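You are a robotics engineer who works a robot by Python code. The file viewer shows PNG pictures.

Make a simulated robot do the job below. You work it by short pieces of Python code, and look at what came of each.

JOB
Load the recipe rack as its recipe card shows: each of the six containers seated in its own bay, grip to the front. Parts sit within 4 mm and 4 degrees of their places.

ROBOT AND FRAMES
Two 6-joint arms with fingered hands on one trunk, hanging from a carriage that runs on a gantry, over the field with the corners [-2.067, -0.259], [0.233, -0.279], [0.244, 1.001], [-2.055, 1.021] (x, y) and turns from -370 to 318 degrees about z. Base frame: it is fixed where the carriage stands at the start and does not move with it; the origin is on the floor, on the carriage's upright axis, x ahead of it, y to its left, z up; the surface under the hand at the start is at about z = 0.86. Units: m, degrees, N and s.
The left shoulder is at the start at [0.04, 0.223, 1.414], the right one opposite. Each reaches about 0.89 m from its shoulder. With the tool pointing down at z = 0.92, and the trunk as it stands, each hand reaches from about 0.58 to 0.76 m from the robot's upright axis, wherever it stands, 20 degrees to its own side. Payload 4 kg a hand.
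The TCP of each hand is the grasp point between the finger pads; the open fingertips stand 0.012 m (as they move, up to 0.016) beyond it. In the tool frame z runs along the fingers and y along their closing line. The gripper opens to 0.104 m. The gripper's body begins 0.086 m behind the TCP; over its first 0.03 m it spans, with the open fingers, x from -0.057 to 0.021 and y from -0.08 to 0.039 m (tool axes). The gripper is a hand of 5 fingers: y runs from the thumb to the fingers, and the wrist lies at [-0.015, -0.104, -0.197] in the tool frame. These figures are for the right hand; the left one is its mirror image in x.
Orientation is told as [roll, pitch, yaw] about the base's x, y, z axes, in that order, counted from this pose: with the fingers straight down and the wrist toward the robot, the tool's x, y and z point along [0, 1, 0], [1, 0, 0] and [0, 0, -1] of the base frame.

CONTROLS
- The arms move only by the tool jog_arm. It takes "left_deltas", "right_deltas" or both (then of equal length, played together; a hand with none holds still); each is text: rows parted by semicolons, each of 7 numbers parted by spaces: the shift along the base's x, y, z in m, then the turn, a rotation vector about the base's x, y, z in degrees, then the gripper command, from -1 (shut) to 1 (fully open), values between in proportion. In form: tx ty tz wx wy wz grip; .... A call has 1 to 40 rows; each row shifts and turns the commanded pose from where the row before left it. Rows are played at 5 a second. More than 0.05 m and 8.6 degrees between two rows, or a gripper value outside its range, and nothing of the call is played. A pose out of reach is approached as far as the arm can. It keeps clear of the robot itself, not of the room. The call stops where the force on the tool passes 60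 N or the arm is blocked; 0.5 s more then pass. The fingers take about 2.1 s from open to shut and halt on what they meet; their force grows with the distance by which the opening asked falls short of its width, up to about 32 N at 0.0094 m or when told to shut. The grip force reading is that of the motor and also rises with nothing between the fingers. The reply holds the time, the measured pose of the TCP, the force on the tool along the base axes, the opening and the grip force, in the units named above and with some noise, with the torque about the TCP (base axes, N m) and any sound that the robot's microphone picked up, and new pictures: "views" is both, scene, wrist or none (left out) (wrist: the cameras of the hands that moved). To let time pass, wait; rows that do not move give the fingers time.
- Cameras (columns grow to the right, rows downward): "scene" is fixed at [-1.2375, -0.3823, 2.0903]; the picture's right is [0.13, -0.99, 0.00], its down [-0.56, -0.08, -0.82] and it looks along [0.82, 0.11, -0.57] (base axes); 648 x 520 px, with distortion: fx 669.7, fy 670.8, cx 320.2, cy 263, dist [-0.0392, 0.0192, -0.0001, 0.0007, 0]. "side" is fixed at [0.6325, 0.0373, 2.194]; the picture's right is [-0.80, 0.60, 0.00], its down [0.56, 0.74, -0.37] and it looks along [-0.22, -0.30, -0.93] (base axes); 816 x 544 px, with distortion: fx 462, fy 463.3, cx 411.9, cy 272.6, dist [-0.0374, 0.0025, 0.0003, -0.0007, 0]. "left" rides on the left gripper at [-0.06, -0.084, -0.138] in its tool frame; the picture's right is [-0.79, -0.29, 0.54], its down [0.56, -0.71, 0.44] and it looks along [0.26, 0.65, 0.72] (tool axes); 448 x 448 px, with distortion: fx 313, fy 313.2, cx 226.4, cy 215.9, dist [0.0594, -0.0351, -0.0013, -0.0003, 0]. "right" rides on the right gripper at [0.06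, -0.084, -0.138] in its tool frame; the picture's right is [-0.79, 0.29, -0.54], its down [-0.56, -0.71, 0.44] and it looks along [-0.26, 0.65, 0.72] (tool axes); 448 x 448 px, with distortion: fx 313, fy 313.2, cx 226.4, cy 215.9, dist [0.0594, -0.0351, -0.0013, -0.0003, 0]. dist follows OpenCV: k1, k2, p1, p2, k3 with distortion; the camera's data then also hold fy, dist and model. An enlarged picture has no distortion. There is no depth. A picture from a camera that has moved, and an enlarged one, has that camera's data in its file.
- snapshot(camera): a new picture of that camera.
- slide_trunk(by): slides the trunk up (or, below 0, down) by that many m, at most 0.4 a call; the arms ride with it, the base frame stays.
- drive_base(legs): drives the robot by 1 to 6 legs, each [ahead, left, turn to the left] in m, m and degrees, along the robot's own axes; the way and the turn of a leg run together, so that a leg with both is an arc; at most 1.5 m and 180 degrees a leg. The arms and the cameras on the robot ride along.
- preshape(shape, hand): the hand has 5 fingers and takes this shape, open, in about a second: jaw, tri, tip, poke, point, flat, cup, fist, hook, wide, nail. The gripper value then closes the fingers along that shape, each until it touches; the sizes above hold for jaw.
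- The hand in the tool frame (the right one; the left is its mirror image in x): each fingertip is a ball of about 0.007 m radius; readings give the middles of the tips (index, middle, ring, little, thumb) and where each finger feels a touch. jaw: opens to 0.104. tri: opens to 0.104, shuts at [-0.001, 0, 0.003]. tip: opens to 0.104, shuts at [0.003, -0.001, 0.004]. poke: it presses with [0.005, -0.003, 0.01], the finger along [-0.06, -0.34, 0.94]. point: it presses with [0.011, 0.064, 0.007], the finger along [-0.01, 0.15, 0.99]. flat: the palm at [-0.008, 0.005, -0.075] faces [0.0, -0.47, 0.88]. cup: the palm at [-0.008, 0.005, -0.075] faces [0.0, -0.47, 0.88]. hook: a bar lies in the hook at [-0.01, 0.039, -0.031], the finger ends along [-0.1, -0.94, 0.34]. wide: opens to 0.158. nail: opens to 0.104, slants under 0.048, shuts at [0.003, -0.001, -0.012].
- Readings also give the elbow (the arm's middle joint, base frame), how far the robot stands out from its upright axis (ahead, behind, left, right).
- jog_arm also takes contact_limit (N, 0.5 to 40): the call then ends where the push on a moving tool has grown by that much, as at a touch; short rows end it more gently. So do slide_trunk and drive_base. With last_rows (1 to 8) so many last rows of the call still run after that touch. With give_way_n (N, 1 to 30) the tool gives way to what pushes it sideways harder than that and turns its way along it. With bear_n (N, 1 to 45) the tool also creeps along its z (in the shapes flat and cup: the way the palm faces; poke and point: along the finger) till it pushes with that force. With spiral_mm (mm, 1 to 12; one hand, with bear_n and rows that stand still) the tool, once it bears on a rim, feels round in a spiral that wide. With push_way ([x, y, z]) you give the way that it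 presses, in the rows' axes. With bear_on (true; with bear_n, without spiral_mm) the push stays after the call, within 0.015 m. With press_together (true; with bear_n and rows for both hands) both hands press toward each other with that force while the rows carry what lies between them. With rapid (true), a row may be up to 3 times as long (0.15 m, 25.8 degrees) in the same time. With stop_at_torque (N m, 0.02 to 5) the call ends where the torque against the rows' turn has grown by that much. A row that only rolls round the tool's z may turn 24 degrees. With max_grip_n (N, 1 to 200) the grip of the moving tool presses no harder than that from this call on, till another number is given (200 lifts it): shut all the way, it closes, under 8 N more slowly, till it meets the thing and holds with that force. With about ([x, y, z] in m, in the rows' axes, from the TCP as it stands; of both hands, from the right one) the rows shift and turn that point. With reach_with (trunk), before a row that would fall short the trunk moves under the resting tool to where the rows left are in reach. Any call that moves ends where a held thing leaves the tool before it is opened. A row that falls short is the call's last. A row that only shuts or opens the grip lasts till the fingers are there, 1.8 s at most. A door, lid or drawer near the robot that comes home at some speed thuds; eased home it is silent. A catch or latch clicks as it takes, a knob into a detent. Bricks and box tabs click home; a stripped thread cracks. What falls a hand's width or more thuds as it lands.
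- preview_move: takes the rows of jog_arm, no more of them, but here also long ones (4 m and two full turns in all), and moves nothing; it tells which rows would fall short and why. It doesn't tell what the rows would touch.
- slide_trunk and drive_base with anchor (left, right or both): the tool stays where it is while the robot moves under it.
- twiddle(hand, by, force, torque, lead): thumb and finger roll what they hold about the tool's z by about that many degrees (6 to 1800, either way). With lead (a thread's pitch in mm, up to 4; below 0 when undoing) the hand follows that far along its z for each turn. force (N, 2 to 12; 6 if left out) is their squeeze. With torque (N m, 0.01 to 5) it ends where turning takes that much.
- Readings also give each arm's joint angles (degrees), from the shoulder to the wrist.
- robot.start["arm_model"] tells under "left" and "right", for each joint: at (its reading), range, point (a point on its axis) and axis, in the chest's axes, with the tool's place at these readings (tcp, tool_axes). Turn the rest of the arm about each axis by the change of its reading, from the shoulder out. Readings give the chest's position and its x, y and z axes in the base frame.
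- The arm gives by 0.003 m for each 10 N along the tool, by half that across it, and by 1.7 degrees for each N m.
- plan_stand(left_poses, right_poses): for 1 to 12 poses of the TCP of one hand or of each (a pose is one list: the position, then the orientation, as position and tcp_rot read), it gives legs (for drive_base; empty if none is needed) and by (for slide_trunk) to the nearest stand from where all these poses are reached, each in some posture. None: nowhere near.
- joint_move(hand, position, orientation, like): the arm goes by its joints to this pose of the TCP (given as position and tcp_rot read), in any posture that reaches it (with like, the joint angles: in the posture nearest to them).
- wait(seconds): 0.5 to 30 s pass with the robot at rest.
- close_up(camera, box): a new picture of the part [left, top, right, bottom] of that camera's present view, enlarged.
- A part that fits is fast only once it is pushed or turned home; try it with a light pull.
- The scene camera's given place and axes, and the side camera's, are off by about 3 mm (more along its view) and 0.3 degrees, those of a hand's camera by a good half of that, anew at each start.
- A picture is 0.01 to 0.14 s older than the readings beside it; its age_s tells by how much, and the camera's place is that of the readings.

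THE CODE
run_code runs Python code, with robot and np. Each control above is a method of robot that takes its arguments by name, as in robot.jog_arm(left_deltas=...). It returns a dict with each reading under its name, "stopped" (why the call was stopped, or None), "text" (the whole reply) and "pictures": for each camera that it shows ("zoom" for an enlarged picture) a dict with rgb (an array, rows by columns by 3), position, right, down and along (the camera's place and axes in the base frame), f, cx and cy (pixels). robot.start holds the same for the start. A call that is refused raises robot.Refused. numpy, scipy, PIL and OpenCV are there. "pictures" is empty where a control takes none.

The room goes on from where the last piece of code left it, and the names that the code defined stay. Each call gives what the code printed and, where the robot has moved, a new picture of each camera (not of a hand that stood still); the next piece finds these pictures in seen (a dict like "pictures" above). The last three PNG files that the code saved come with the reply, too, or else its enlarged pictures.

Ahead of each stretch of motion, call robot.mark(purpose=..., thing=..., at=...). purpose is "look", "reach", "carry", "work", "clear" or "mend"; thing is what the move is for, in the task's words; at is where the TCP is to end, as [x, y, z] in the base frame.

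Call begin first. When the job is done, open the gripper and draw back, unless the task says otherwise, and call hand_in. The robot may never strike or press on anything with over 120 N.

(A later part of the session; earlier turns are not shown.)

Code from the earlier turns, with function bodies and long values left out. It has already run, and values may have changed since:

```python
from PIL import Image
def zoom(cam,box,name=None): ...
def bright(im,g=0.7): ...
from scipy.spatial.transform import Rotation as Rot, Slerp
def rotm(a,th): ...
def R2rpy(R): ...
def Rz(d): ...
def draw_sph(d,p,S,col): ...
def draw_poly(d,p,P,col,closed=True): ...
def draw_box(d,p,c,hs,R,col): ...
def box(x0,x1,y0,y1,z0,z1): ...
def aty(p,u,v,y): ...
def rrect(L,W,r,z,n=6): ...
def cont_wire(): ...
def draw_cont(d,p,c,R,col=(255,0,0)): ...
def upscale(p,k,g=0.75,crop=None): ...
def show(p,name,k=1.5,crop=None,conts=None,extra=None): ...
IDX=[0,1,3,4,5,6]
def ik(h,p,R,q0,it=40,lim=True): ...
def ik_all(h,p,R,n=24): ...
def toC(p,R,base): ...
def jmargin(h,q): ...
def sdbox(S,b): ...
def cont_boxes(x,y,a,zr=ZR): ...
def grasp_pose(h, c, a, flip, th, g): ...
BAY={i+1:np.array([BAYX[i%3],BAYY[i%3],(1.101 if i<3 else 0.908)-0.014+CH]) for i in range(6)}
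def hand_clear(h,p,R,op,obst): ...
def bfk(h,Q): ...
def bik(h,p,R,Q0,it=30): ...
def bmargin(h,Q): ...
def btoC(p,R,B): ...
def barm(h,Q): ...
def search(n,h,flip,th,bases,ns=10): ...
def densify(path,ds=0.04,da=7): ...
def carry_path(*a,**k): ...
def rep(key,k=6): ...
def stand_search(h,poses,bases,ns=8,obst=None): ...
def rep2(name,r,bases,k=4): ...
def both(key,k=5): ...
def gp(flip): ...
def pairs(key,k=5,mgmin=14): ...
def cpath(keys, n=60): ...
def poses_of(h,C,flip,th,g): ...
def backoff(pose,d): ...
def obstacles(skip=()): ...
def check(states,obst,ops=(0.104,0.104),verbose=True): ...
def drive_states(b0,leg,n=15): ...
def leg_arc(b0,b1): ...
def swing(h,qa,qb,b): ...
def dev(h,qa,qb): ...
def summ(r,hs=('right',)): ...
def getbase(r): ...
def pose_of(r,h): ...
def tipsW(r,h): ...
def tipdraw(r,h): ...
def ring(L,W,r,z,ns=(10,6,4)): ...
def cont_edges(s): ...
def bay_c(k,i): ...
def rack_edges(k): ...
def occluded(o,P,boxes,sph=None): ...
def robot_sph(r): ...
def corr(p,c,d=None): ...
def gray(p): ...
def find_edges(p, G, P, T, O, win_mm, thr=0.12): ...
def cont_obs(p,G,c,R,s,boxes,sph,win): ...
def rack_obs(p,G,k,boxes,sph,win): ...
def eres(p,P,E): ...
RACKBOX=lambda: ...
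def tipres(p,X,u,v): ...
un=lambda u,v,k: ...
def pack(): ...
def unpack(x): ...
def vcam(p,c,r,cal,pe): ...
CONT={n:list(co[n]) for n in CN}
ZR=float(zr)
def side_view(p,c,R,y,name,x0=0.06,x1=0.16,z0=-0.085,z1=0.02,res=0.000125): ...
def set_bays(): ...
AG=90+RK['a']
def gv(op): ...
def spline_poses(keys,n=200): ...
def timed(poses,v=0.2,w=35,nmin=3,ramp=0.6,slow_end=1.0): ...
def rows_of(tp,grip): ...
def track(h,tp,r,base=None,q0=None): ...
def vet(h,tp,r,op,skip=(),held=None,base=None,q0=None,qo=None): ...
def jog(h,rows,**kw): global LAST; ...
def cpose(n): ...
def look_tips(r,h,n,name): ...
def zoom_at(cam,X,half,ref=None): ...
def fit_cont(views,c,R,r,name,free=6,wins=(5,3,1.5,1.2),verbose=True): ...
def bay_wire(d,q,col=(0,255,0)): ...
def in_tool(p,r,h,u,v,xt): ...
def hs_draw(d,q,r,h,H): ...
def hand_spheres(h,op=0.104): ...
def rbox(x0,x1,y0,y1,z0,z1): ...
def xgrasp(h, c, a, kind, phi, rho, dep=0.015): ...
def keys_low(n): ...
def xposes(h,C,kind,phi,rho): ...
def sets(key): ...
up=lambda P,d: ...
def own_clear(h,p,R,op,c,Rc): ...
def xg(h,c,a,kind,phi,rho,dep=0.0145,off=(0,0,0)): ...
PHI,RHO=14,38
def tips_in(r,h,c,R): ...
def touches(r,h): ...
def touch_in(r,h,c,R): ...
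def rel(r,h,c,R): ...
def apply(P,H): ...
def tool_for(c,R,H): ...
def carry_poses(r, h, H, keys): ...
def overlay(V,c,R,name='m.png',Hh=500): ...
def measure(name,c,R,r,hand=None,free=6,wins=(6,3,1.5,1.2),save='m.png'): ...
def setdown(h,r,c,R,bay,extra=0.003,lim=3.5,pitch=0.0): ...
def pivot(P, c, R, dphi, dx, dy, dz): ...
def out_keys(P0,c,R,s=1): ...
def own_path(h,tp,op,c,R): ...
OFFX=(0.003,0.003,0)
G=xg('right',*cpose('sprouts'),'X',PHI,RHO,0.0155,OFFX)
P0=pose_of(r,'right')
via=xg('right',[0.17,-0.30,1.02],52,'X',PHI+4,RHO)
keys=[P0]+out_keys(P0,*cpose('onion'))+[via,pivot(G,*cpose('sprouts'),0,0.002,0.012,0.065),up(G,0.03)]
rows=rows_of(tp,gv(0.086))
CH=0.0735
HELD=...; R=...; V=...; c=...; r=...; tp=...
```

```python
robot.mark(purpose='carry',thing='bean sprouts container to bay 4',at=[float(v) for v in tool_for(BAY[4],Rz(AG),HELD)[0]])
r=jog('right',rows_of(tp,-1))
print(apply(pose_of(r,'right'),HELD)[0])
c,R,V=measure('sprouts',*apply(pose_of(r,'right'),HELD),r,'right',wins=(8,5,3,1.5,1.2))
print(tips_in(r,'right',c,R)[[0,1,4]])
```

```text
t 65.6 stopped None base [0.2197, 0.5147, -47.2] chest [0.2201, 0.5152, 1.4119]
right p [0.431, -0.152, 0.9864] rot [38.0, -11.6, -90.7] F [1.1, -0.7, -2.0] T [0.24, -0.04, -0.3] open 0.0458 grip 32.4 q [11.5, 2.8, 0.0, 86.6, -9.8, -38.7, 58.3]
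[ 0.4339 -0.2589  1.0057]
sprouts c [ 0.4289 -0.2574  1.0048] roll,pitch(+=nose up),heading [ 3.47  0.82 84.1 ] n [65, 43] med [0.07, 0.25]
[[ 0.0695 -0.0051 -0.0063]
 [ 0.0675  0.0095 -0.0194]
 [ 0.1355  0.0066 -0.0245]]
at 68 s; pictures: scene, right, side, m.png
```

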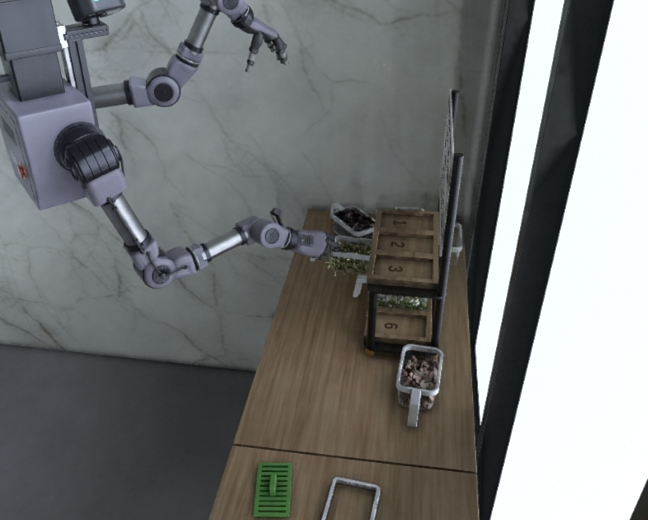

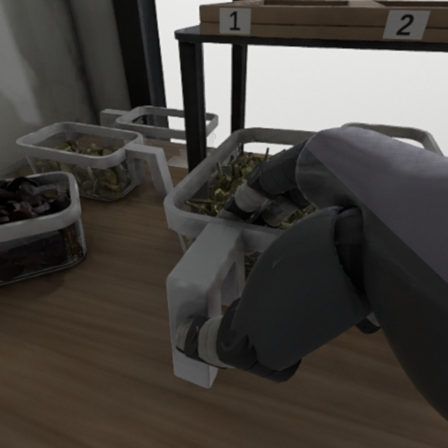

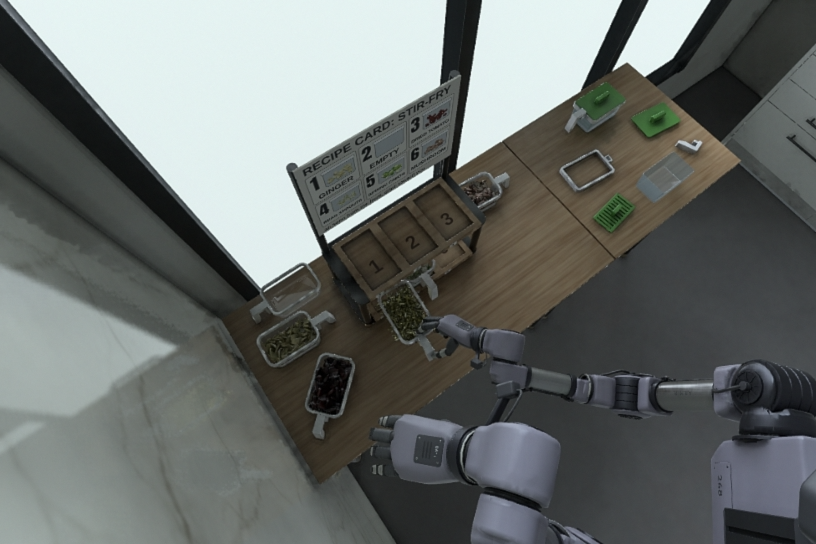

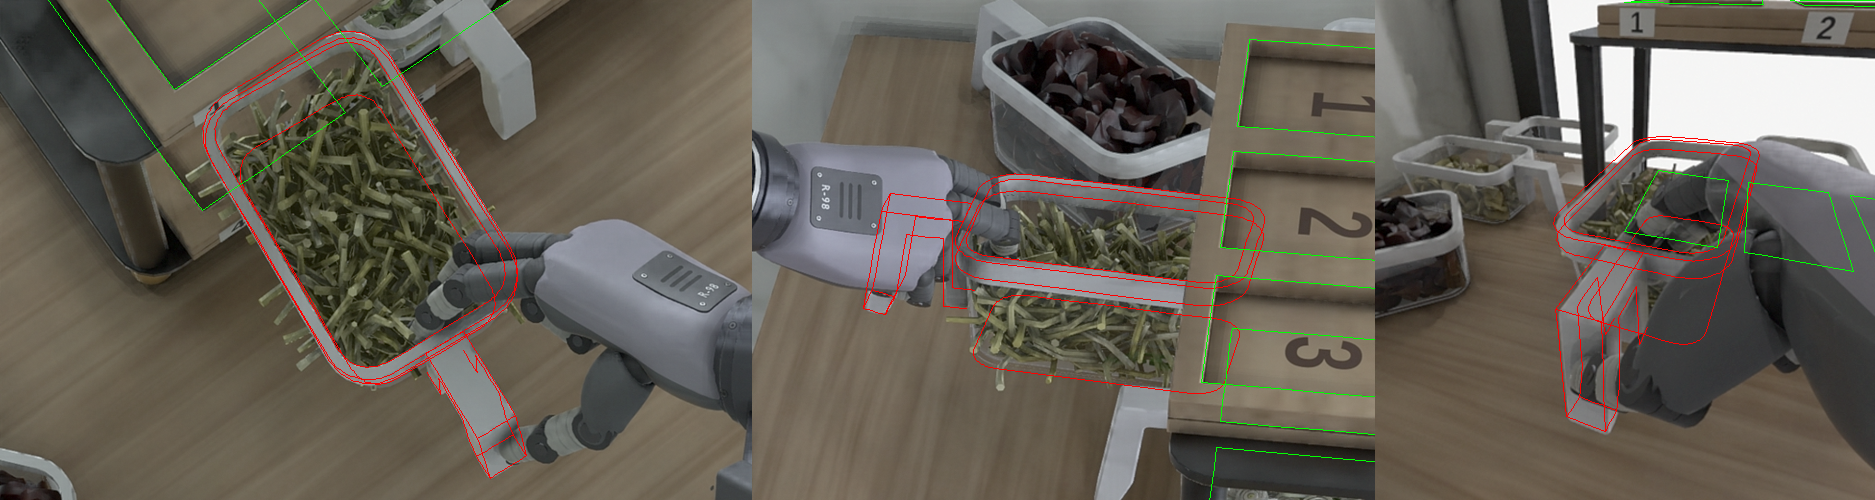

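```python
r=robot.wait(seconds=0.5);LAST=r;summ(r);print(touch_in(r,'right',c,R),r['right_fingertips'])
c,R,V=measure('sprouts',c,R,r,None,wins=(3,1.5,1.2),save=None)
Image.fromarray(bright(zoom('side',[350,265,452,333])['rgb'])).resize((1224,813),Image.BICUBIC).save('s1.png')
Image.fromarray(bright(zoom('right',[150,80,448,378])['rgb'],0.55)).resize((896,896),Image.BICUBIC).save('s2.png')
Image.fromarray(bright(zoom('scene',[315,225,425,313])['rgb'])).resize((972,780),Image.BICUBIC).save('s3.png')
```

```text
t 71.4 stopped None base [0.2197, 0.5146, -47.2] chest [0.2201, 0.5152, 1.4119]
right p [0.4311, -0.1523, 0.9864] rot [38.0, -11.6, -90.6] F [0.2, 0.4, -2.9] T [0.28, -0.04, -0.32] open 0.0455 grip 32.1 q [11.5, 2.8, 0.0, 86.5, -9.7, -38.7, 58.2]
[array([ 0.0736, -0.0052, -0.0081]), array([ 0.0726,  0.0087, -0.0195]), None, None, array([ 0.1299,  0.0062, -0.0247])] [[0.01, 0.0382, 0.0037], [-0.0106, 0.0352, 0.0036], [-0.027, -0.005, -0.0662], [-0.0429, -0.006, -0.0697], [0.0025, -0.0307, 0.0034]]
sprouts c [ 0.4287 -0.2579  1.005 ] roll,pitch(+=nose up),heading [ 3.6   1.09 83.85] n [63, 41] med [0.11, 0.21]
at 76 s; pictures: scene, side, s1.png, s2.png, s3.png
```

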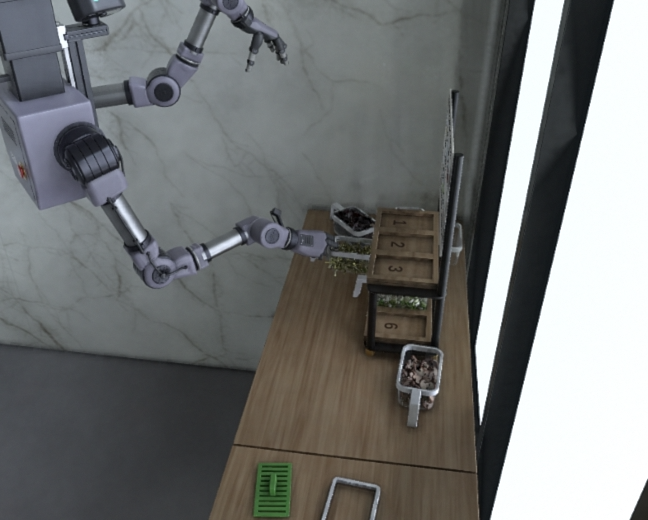

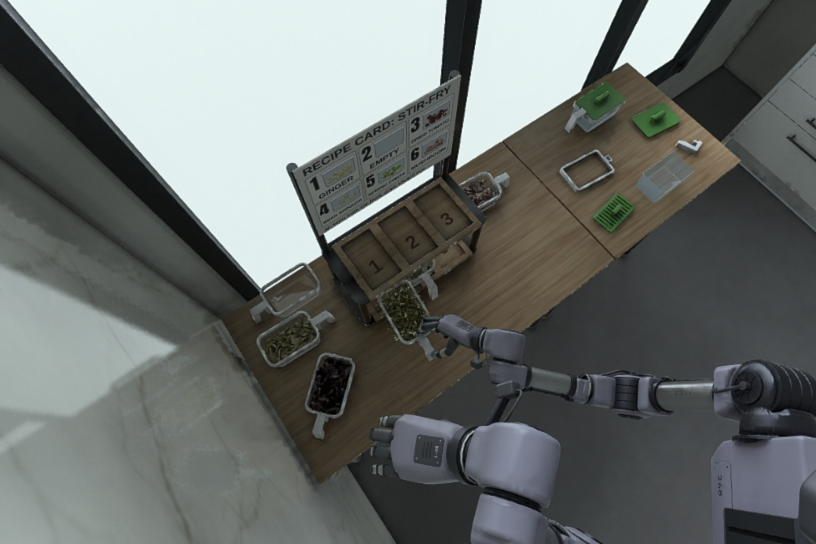

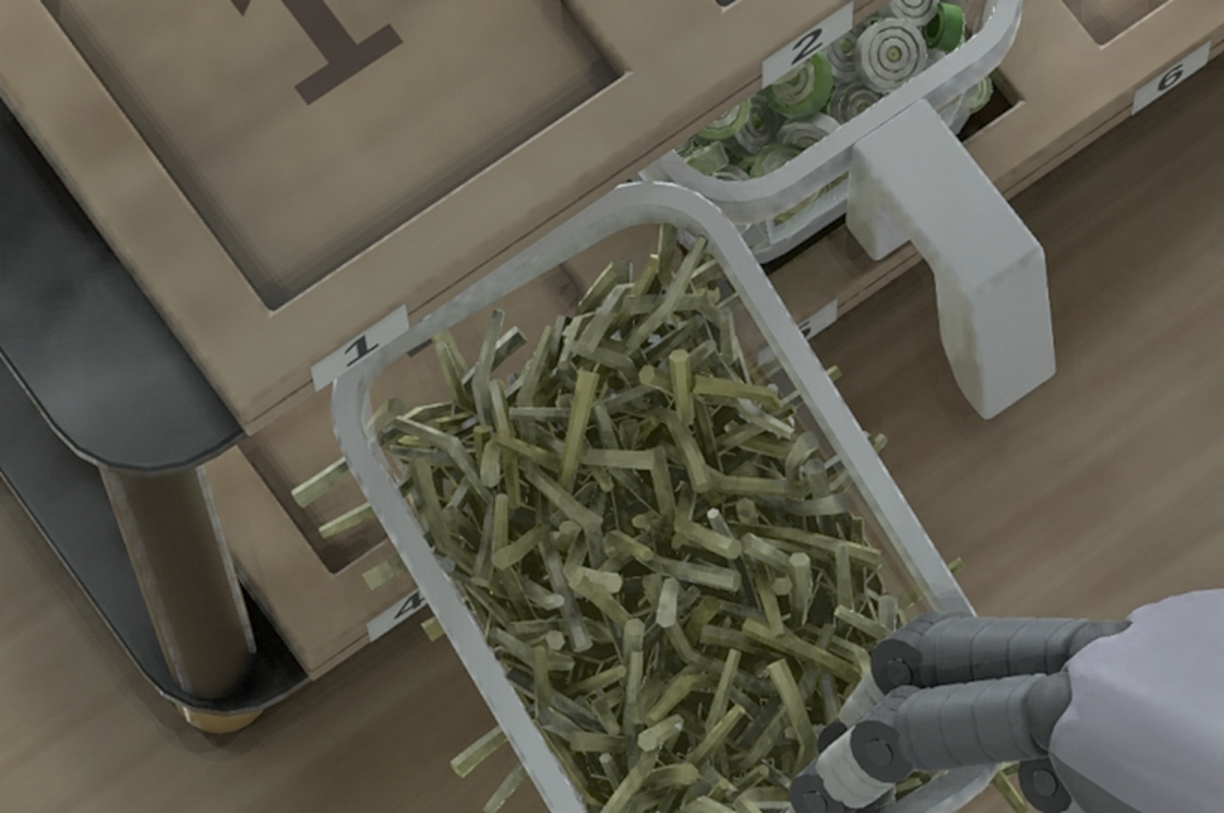

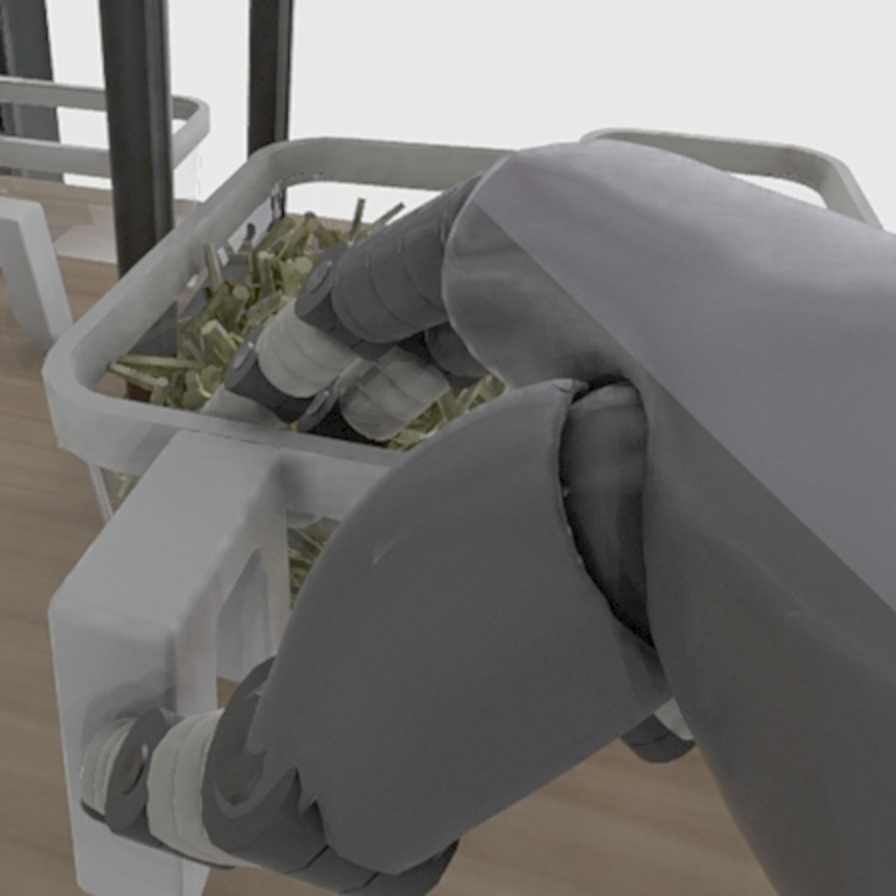

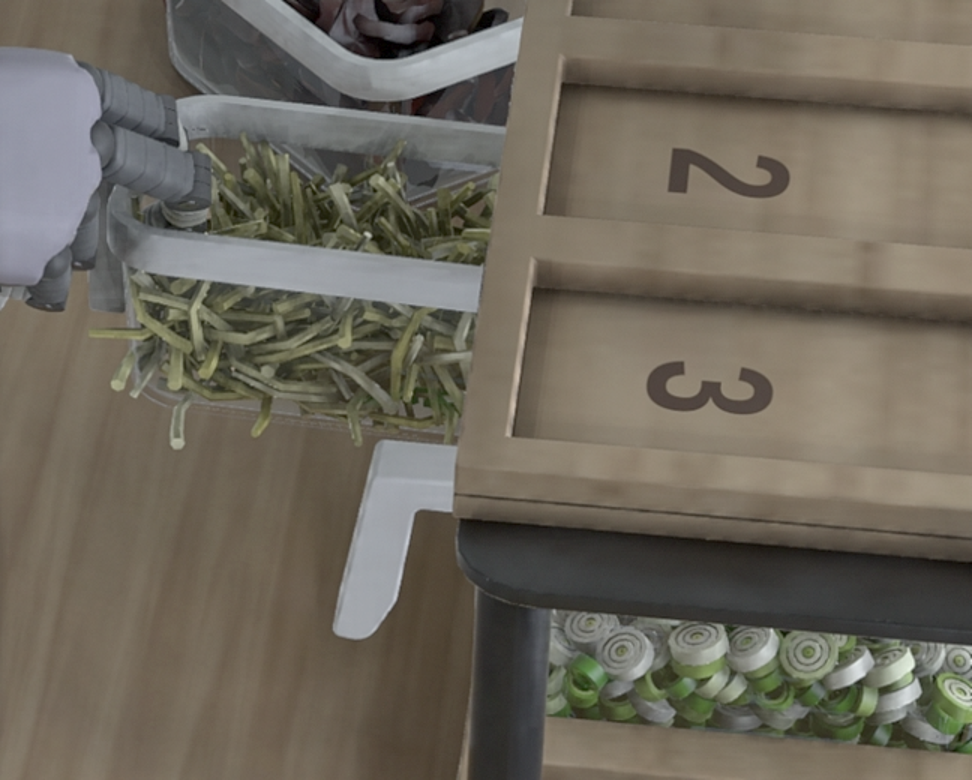

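```python
HELD=rel(r,'right',c,R);b4=BAY[4]
K=[[b4[0]+0.0016,-0.275,b4[2]+0.033,AG],[b4[0]+0.0008,-0.345,b4[2]+0.026,AG],[b4[0],b4[1]+0.0005,b4[2]+0.020,AG]]
tp=timed(carry_poses(r,'right',HELD,K),v=0.09,w=15,ramp=0.6,slow_end=1.5)
Q=vet('right',tp,r,0.056,skip=('sprouts',),held=HELD)
r=jog('right',rows_of(tp,-1))
print(apply(pose_of(r,'right'),HELD)[0],b4)
V=[zoom_at('side',b4+[0,0.07,-0.02],68),zoom_at('scene',b4+[0,0.06,-0.02],58),corr(zoom('right',[0,0,448,448]),'right')]
c,R=fit_cont(V,*apply(pose_of(r,'right'),HELD),r,'sprouts',6,(4,3,1.5,1.2));overlay(V,c,R)
print(touch_in(r,'right',c,R))
```

```text
rows 14 ikerr 0.0000 maxstep 7 qend [ 35.  15.  50.  30. -25.  28.] {'right hand': (0.003, 'onion0', 14), 'right arm': (0.058, 'upp', 14), 'right trunk': (0.105, '', 0), 'right jm': (26.127, '', 0), 'arm-arm': (0.298, '', 14)}
  load {'low': (0.008, 14), 'p2': (0.014, 4), 'onion0': (0.009, 0), 'lowp': (0.029, 14), 'p4': (0.026, 14)}
t 83.0 stopped None base [0.2197, 0.5146, -47.2] chest [0.2201, 0.5154, 1.4119]
right p [0.4277, -0.2936, 0.9696] rot [41.4, -10.9, -85.7] F [-0.1, 0.9, -3.2] T [0.31, 0.0, -0.27] open 0.0455 grip 31.8 q [35.5, 14.8, 0.0, 49.0, 29.0, -24.9, 28.4]
[ 0.4345 -0.3992  0.9869] [ 0.4343 -0.4009  0.9702]
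sprouts c [ 0.4336 -0.4007  0.9887] roll,pitch(+=nose up),heading [ 2.2   1.01 88.71] n [33, 46] med [0.08, 0.28]
[array([ 0.0752, -0.0051, -0.0072]), array([ 0.0761,  0.0092, -0.0197]), None, None, array([ 0.1325,  0.0069, -0.0243])]
at 85 s; pictures: scene, right, side, m.png
```

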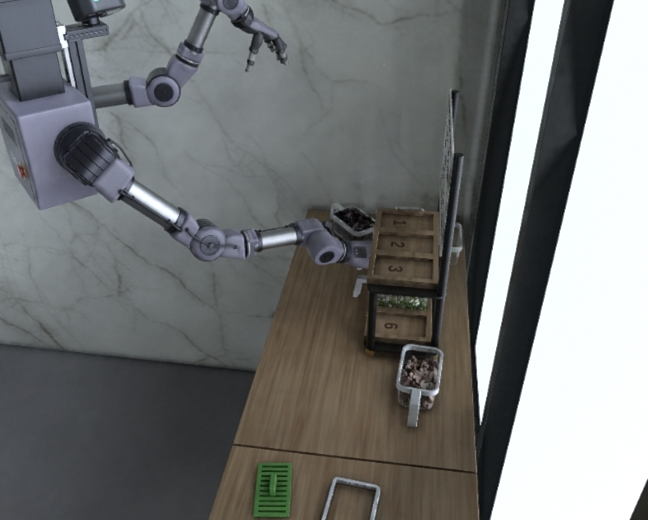

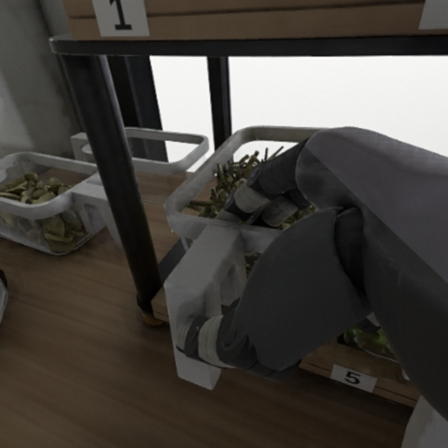

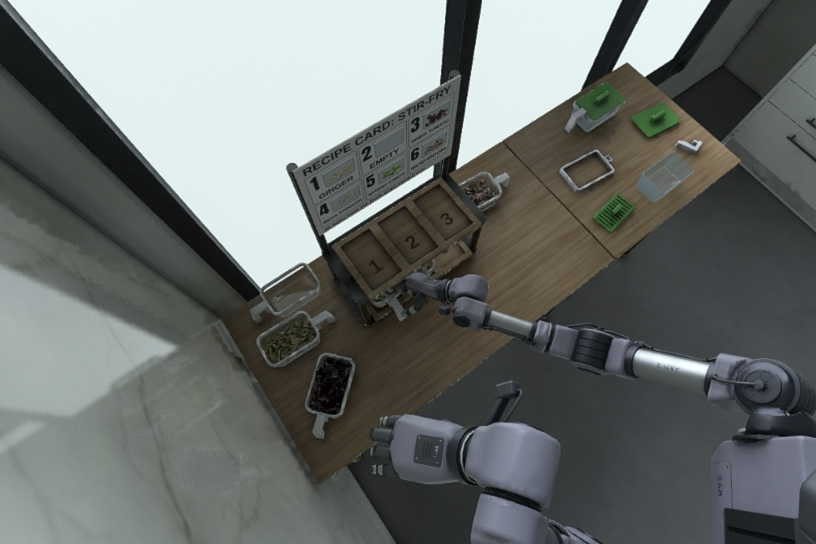

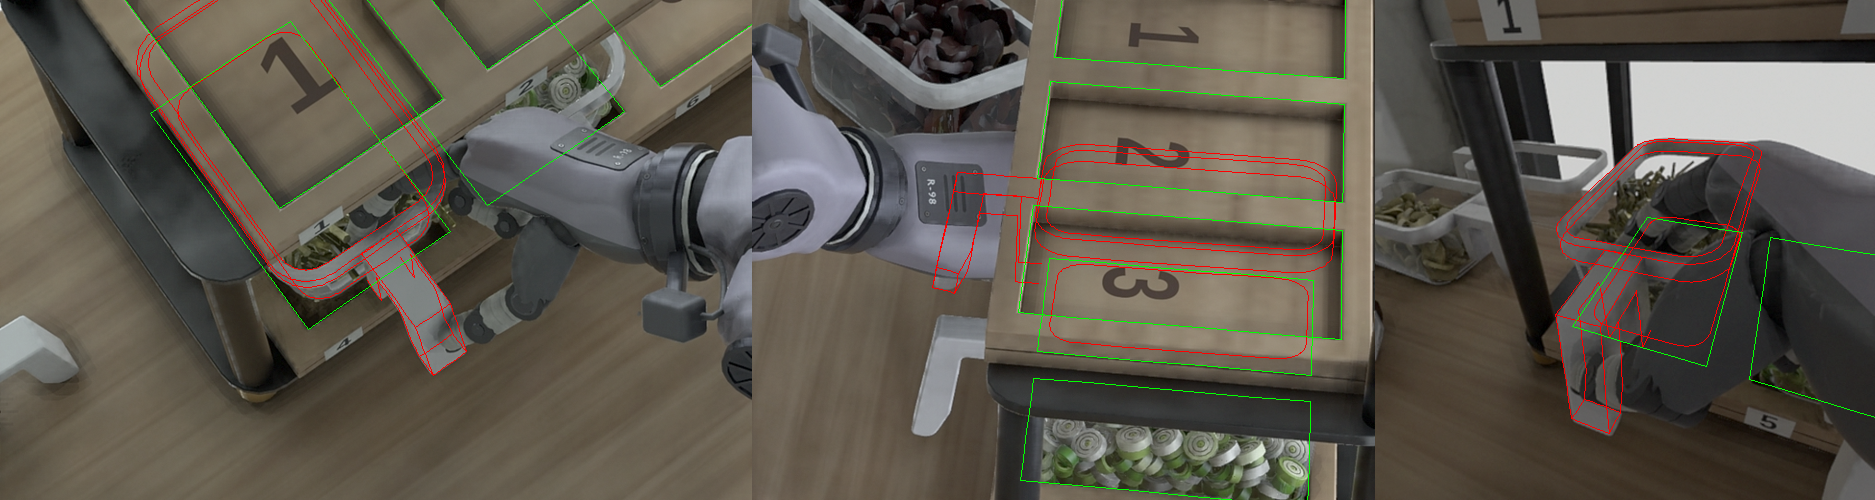

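```python
HELD=rel(r,'right',c,R)
for roll,pitch,dyaw in[(0,0,0),(1.5,0.5,0),(2.2,1,-0.7),(2.2,1,-1.5)]:
    Rg=Rz(AG+dyaw)@rotm([0,1,0],np.radians(pitch))@rotm([1,0,0],np.radians(roll));P=tool_for(b4,Rg,HELD)
    rim,hd,H=own_clear('right',*P,0.056,*cpose('onion'));Hw=H.copy();Hw[:,:3]=H[:,:3]@P[1].T+P[0];sq=sdbox(Hw,cont_boxes(*CONT['onion'][:3],zr=0.970)[0])
    print(roll,pitch,dyaw,'rim %.4f grip %.4f square %.4f'%(rim.min(),hd.min(),sq.min()),H[sq.argmin()],R2rpy(P[1]))
print(fit_cont(V[:1],c,R,r,'sprouts',6,(2,1.2)) and '',fit_cont(V[2:],c,R,r,'sprouts',6,(2,1.2)) and '')
```

```text
0 0 0 rim -0.0024 grip 0.0050 square -0.0025 [-0.048   0.0179 -0.0676  0.0085] [ 43.7289 -10.0982 -85.3968]
1.5 0.5 0 rim -0.0019 grip 0.0068 square -0.0022 [-0.048   0.0171 -0.0624  0.0085] [ 42.1638 -10.4569 -85.1241]
2.2 1 -0.7 rim -0.0007 grip 0.0078 square -0.0012 [-0.048   0.0171 -0.0624  0.0085] [ 41.4059 -10.8871 -85.6929]
2.2 1 -1.5 rim 0.0006 grip 0.0083 square -0.0001 [-0.048   0.0171 -0.0624  0.0085] [ 41.4059 -10.8871 -86.4929]
sprouts c [ 0.4348 -0.3981  0.9981] roll,pitch(+=nose up),heading [ 2.35  1.6  88.62] n [35] med [0.04]
sprouts c [ 0.4319 -0.3985  0.9912] roll,pitch(+=nose up),heading [ 2.86  1.33 88.49] n [45] med [0.17]
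at 85 s; pictures: none, as the robot has not moved
```

```python
def setdown(h,r,c,R,bay,Rg=None,extra=0.004,lim=3.0,bias=(0,0),go=True):
    H=rel(r,h,c,R);P0=pose_of(r,h);Rg=Rz(AG) if Rg is None else Rg
    b=BAY[bay]+np.r_[(Rg@[0,0,CH])[:2]+bias,0]
    tp=timed(spline_poses([P0,tool_for(b+[0,0,min(0.014,c[2]-b[2]-0.003)],Rg,H),tool_for(b-[0,0,extra],Rg,H)]),v=0.025,w=8,ramp=0.2)
    if not go: return tp
    r=jog(h,rows_of(tp,-1),contact_limit=lim);cc,RR=apply(pose_of(r,h),H);print('bottom - bay',cc-RR@[0,0,CH]-BAY[bay]+[0,0,CH]);return r,H
tp=setdown('right',r,c,R,4,Rg=R,extra=0.0,bias=(0,0.0005),go=False);own_path('right',tp,0.056,*cpose('onion'))
r,HELD=setdown('right',r,c,R,4,Rg=R,extra=0.001,bias=(0,0.0005))
print(touches(r,'right'))
V=[zoom_at('side',b4+[0,0.07,-0.02],68),zoom_at('scene',b4+[0,0.06,-0.02],58),corr(zoom('right',[0,0,448,448]),'right')]
c,R=fit_cont(V,*apply(pose_of(r,'right'),HELD),r,'sprouts',6,(4,3,1.5,1.2));overlay(V,c,R);print(c-R@[0,0,CH]-b4+[0,0,CH])
```

```text
own [5 6 6 4 3 2 1]
t 89.8 stopped stopped in row 6 (right hand): the force on the tool changed by as much as was asked; the commanded pose now lies on the row's line, as far along as the tool got base [0.2197, 0.5146, -47.2] chest [0.2202, 0.5152, 1.4119]
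right p [0.4319, -0.2935, 0.9563] rot [41.6, -11.2, -85.8] F [0.4, 1.5, 0.6] T [0.14, 0.02, -0.21] open 0.0451 grip 31.4 q [37.3, 14.2, 0.0, 44.0, 31.9, -21.7, 24.3]
bottom - bay [ 0.0008 -0.0012  0.0058]
[[0.0093, 0.033, 0.0044], [-0.0093, 0.0307, 0.0028], [-0.0244, 0.0221, -0.0307], None, [0.0013, -0.0259, 0.0037]]
sprouts c [ 0.4378 -0.3993  0.9761] roll,pitch(+=nose up),heading [ 2.74  2.46 88.37] n [32, 48] med [0.12, 0.2]
[-0.0001 -0.0014  0.0061]
at 92 s; pictures: scene, right, side, m.png
```

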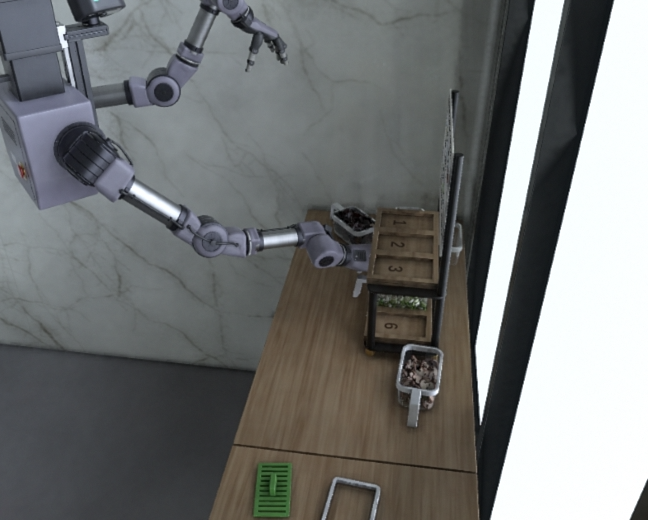

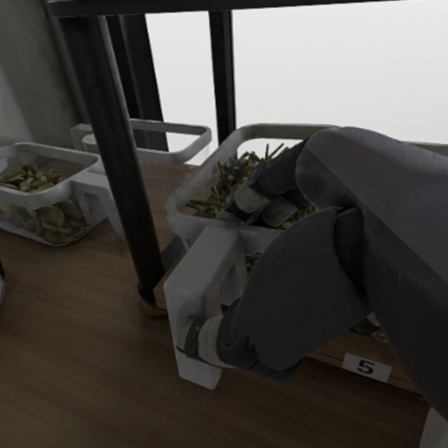

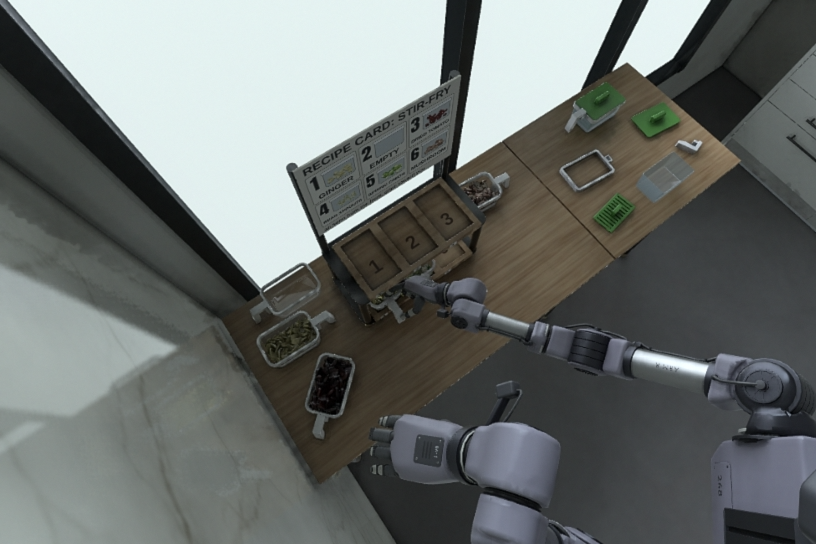

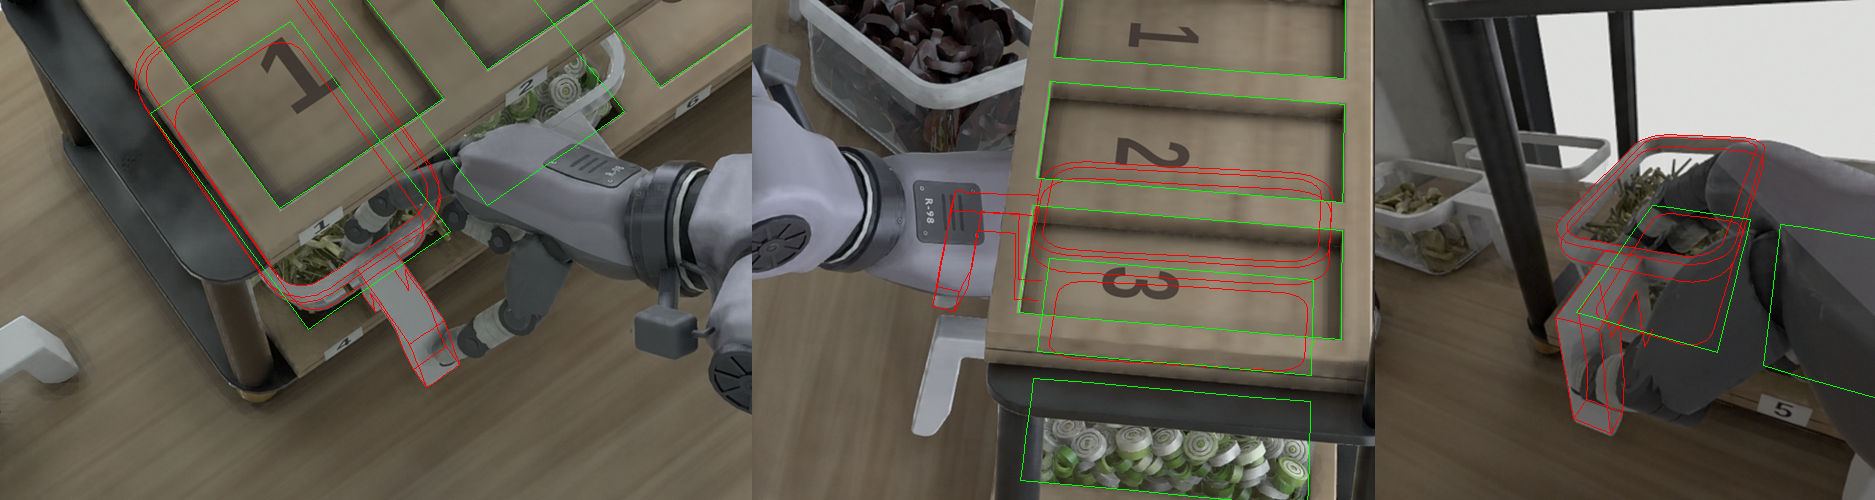

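```python
robot.mark(purpose='clear',thing='bean sprouts container',at=[0.42,-0.22,1.01])
r=jog('right',['0 0 0 0 0 0 %.3f'%gv(0.084)]*2);print(touches(r,'right'))
V=[zoom_at('side',b4+[0,0.07,-0.02],68),zoom_at('scene',b4+[0,0.06,-0.02],58),corr(zoom('right',[0,0,448,448]),'right')]
c,R=fit_cont(V,b4,Rz(88.5),r,'sprouts',6,(5,3,1.5,1.2));overlay(V,c,R);print(c-b4)
CONT['sprouts']=[c[0],c[1],Rot.from_matrix(R).as_euler('xyz',degrees=True)[2],c[2]]
c_,R_=fit_cont(V[:2],*cpose('onion'),r,'onion',3,(3,1.5,1.2));print(c_-BAY[5])
```

```text
t 94.8 stopped None base [0.2196, 0.5146, -47.2] chest [0.2173, 0.5158, 1.4101]
right p [0.4302, -0.2924, 0.9563] rot [41.3, -11.4, -86.6] F [-5.2, 10.0, 2.5] T [-0.2, 0.07, -0.53] open 0.0827 grip 0.1 q [36.6, 13.9, 0.0, 44.5, 29.5, -21.1, 26.6]
[None, None, [-0.026, 0.0332, -0.0307], None, None]
sprouts c [ 0.4406 -0.4033  0.9701] roll,pitch(+=nose up),heading [ 3.7  -4.66 88.64] n [34, 50] med [0.22, 0.66]
[ 0.0063 -0.0024 -0.    ]
onion c [ 0.3155 -0.4017  0.97  ] roll,pitch(+=nose up),heading [ 0.    0.   88.29] n [13, 13] med [0.24, 0.68]
[-0.0021 -0.002  -0.0002]
at 97 s; pictures: scene, right, side, m.png
```

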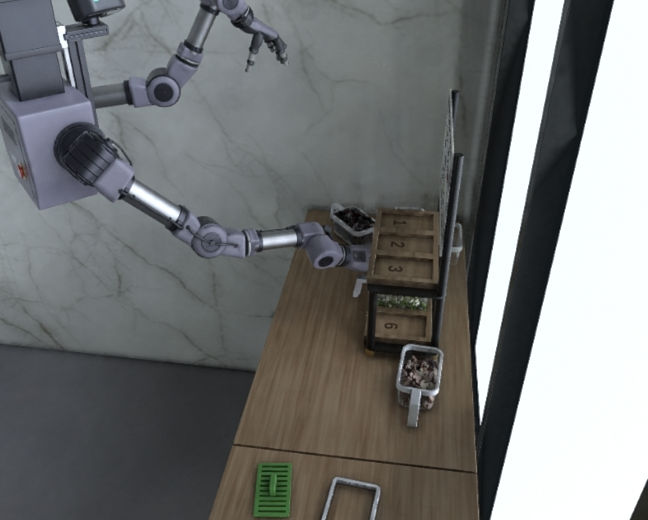

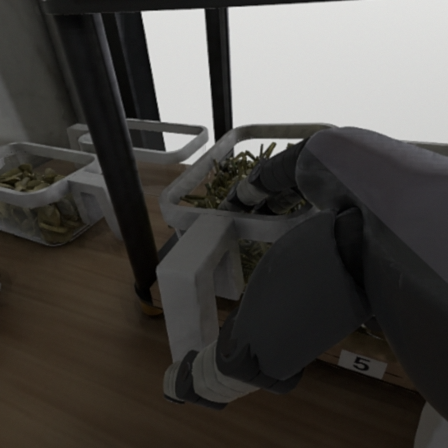

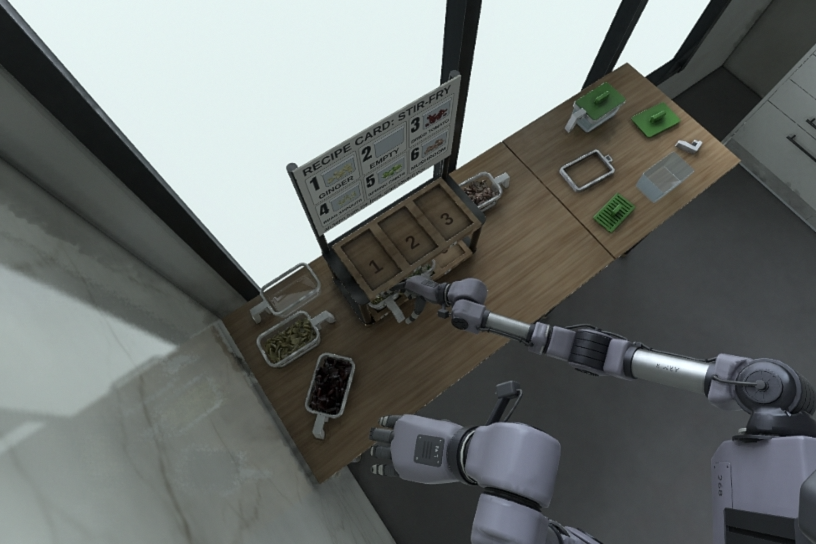

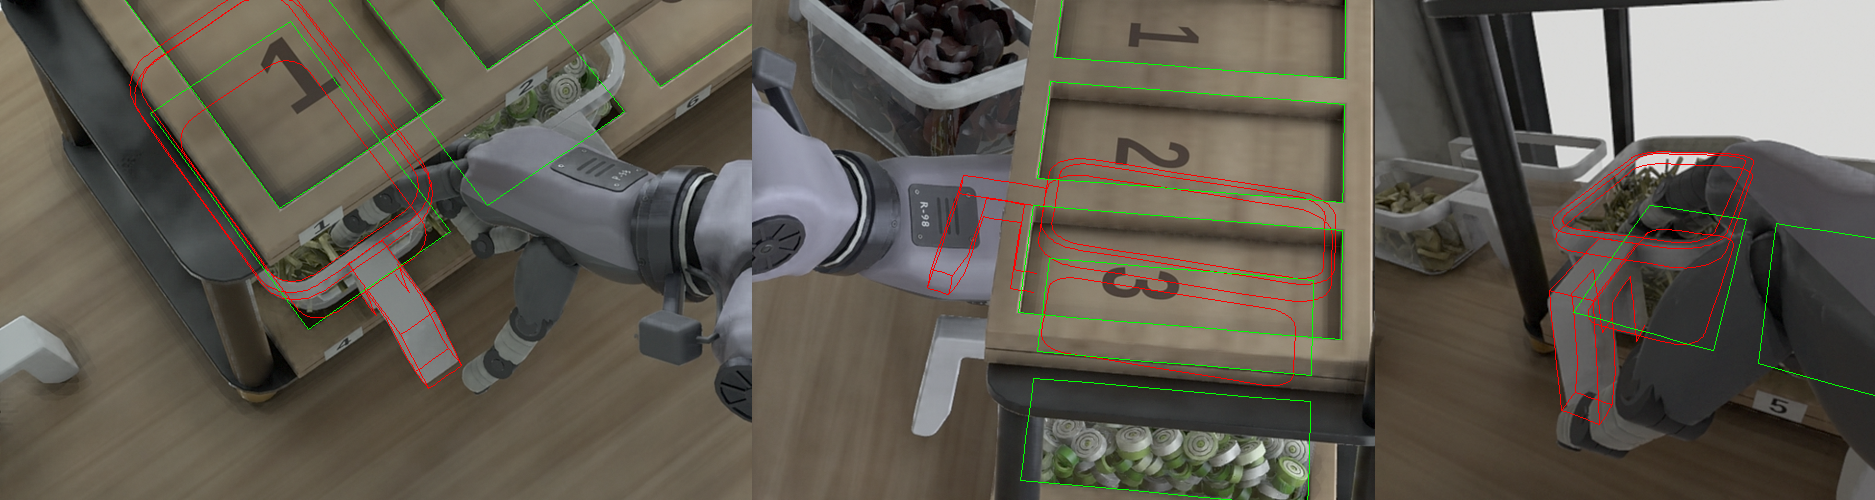

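```python
best=None
for pit in(-3,0,3):
  for dz in(0.004,0.01):
    c_,R_=fit_cont(V,b4+[0.006,-0.004,dz],Rz(88.6)@rotm([0,1,0],np.radians(pit))@rotm([1,0,0],np.radians(4)),r,'sprouts',6,(5,3,1.5,1.2))
c,R=c_,R_;overlay(V,c,R)
print(c-R@[0,0,CH]-b4+[0,0,CH]);print(tips_in(r,'right',c,R),touch_in(r,'right',c,R),r['right_fingertips'])
Image.fromarray(bright(zoom('side',[362,262,442,330])['rgb'])).resize((1224,813),Image.BICUBIC).save('s1.png')
```

```text
sprouts c [ 0.4404 -0.4024  0.9763] roll,pitch(+=nose up),heading [ 4.96 -1.14 88.41] n [36, 53] med [0.25, 0.36]
sprouts c [ 0.441  -0.4019  0.9788] roll,pitch(+=nose up),heading [ 4.41  0.3  88.79] n [37, 53] med [0.15, 0.3]
sprouts c [ 0.4404 -0.4023  0.9768] roll,pitch(+=nose up),heading [ 4.93 -0.85 88.4 ] n [36, 53] med [0.2, 0.33]
sprouts c [ 0.4411 -0.402   0.9787] roll,pitch(+=nose up),heading [ 4.39  0.29 88.83] n [38, 52] med [0.16, 0.31]
sprouts c [ 0.4411 -0.402   0.9787] roll,pitch(+=nose up),heading [ 4.39  0.29 88.83] n [38, 52] med [0.16, 0.31]
sprouts c [ 0.4411 -0.402   0.9787] roll,pitch(+=nose up),heading [ 4.39  0.29 88.83] n [38, 52] med [0.16, 0.31]
[ 0.0012 -0.0013  0.0088]
[[ 0.0625 -0.0015 -0.0084]
 [ 0.0593  0.0129 -0.0229]
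 [ 0.1182  0.0669 -0.0082]
 [ 0.1172  0.0857 -0.0119]
 [ 0.1578  0.0123 -0.0351]] [None, None, array([ 0.0749,  0.0494, -0.0135]), None, None] [[0.0102, 0.0496, 0.0038], [-0.0104, 0.0489, 0.0036], [-0.0262, -0.0092, -0.0509], [-0.0419, -0.0101, -0.062], [-0.0002, -0.0498, 0.0033]]
at 100 s; pictures: m.png, s1.png
```

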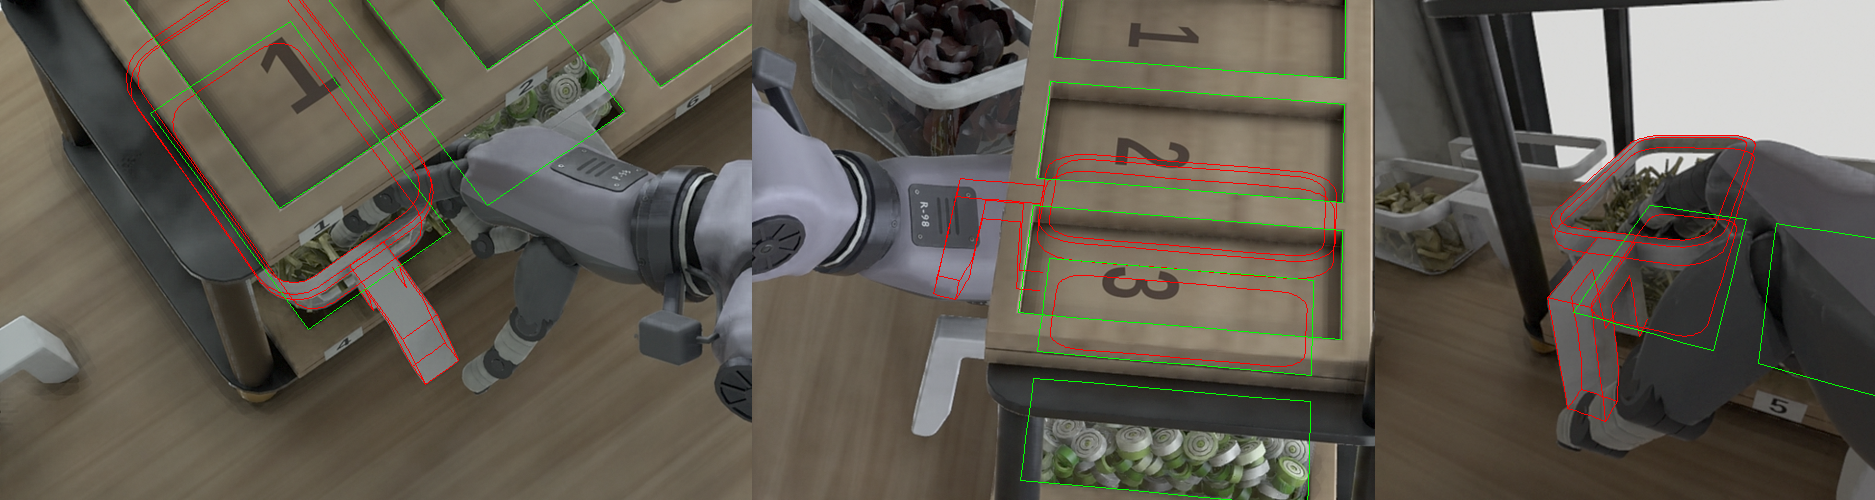

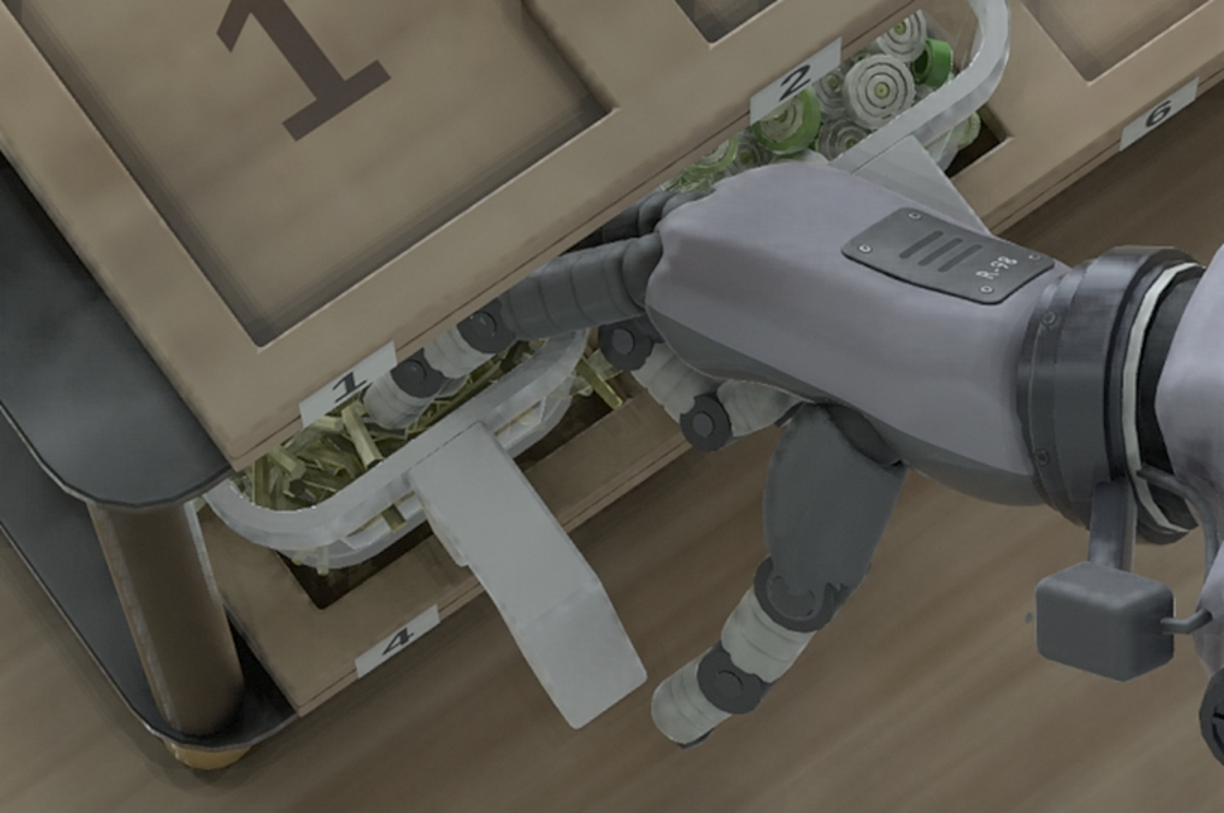

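```python
robot.mark(purpose='mend',thing='bean sprouts container: free the knuckle from its rim',at=[0.429,-0.284,0.956])
r=jog('right',['-0.0003 0.0015 0 0 0 -0.6 0.85','-0.0005 0.003 0 0 0 -1.0 0.95','-0.0004 0.0025 0 0 0 -0.9 0.95','0 0.001 0 0 0 -0.3 0.95']);print(touches(r,'right'))
V=[zoom_at('side',b4+[0,0.07,-0.02],68),zoom_at('scene',b4+[0,0.06,-0.02],58),corr(zoom('right',[0,0,448,448]),'right')]
for z0,ro in((0,0),(0.006,3)):
    c,R=fit_cont(V,b4+[0,0,z0],Rz(88.8)@rotm([1,0,0],np.radians(ro)),r,'sprouts',6,(5,3,1.5,1.2));print(c-b4)
overlay(V,c,R);print(tips_in(r,'right',c,R))
```

```text
t 102.3 stopped None base [0.2197, 0.5146, -47.2] chest [0.2193, 0.5152, 1.4126]
right p [0.4297, -0.2863, 0.9564] rot [41.7, -11.3, -88.5] F [0.8, -0.1, 0.7] T [0.01, 0.03, 0.02] open 0.0943 grip 0.0 q [33.7, 12.8, 0.0, 48.4, 21.0, -21.0, 36.0]
[None, None, None, None, None]
sprouts c [ 0.4361 -0.4004  0.9757] roll,pitch(+=nose up),heading [ 5.13  0.58 86.47] n [36, 49] med [0.25, 0.32]
[0.0018 0.0005 0.0056]
sprouts c [ 0.438  -0.4001  0.9773] roll,pitch(+=nose up),heading [ 3.89  1.45 87.54] n [37, 56] med [0.2, 0.3]
[0.0037 0.0008 0.0072]
[[ 0.0592 -0.0007 -0.0038]
 [ 0.0545  0.0124 -0.0186]
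 [ 0.1207  0.0703 -0.0009]
 [ 0.1215  0.0851 -0.009 ]
 [ 0.1715  0.0143 -0.0306]]
at 104 s; pictures: scene, right, side, m.png
```

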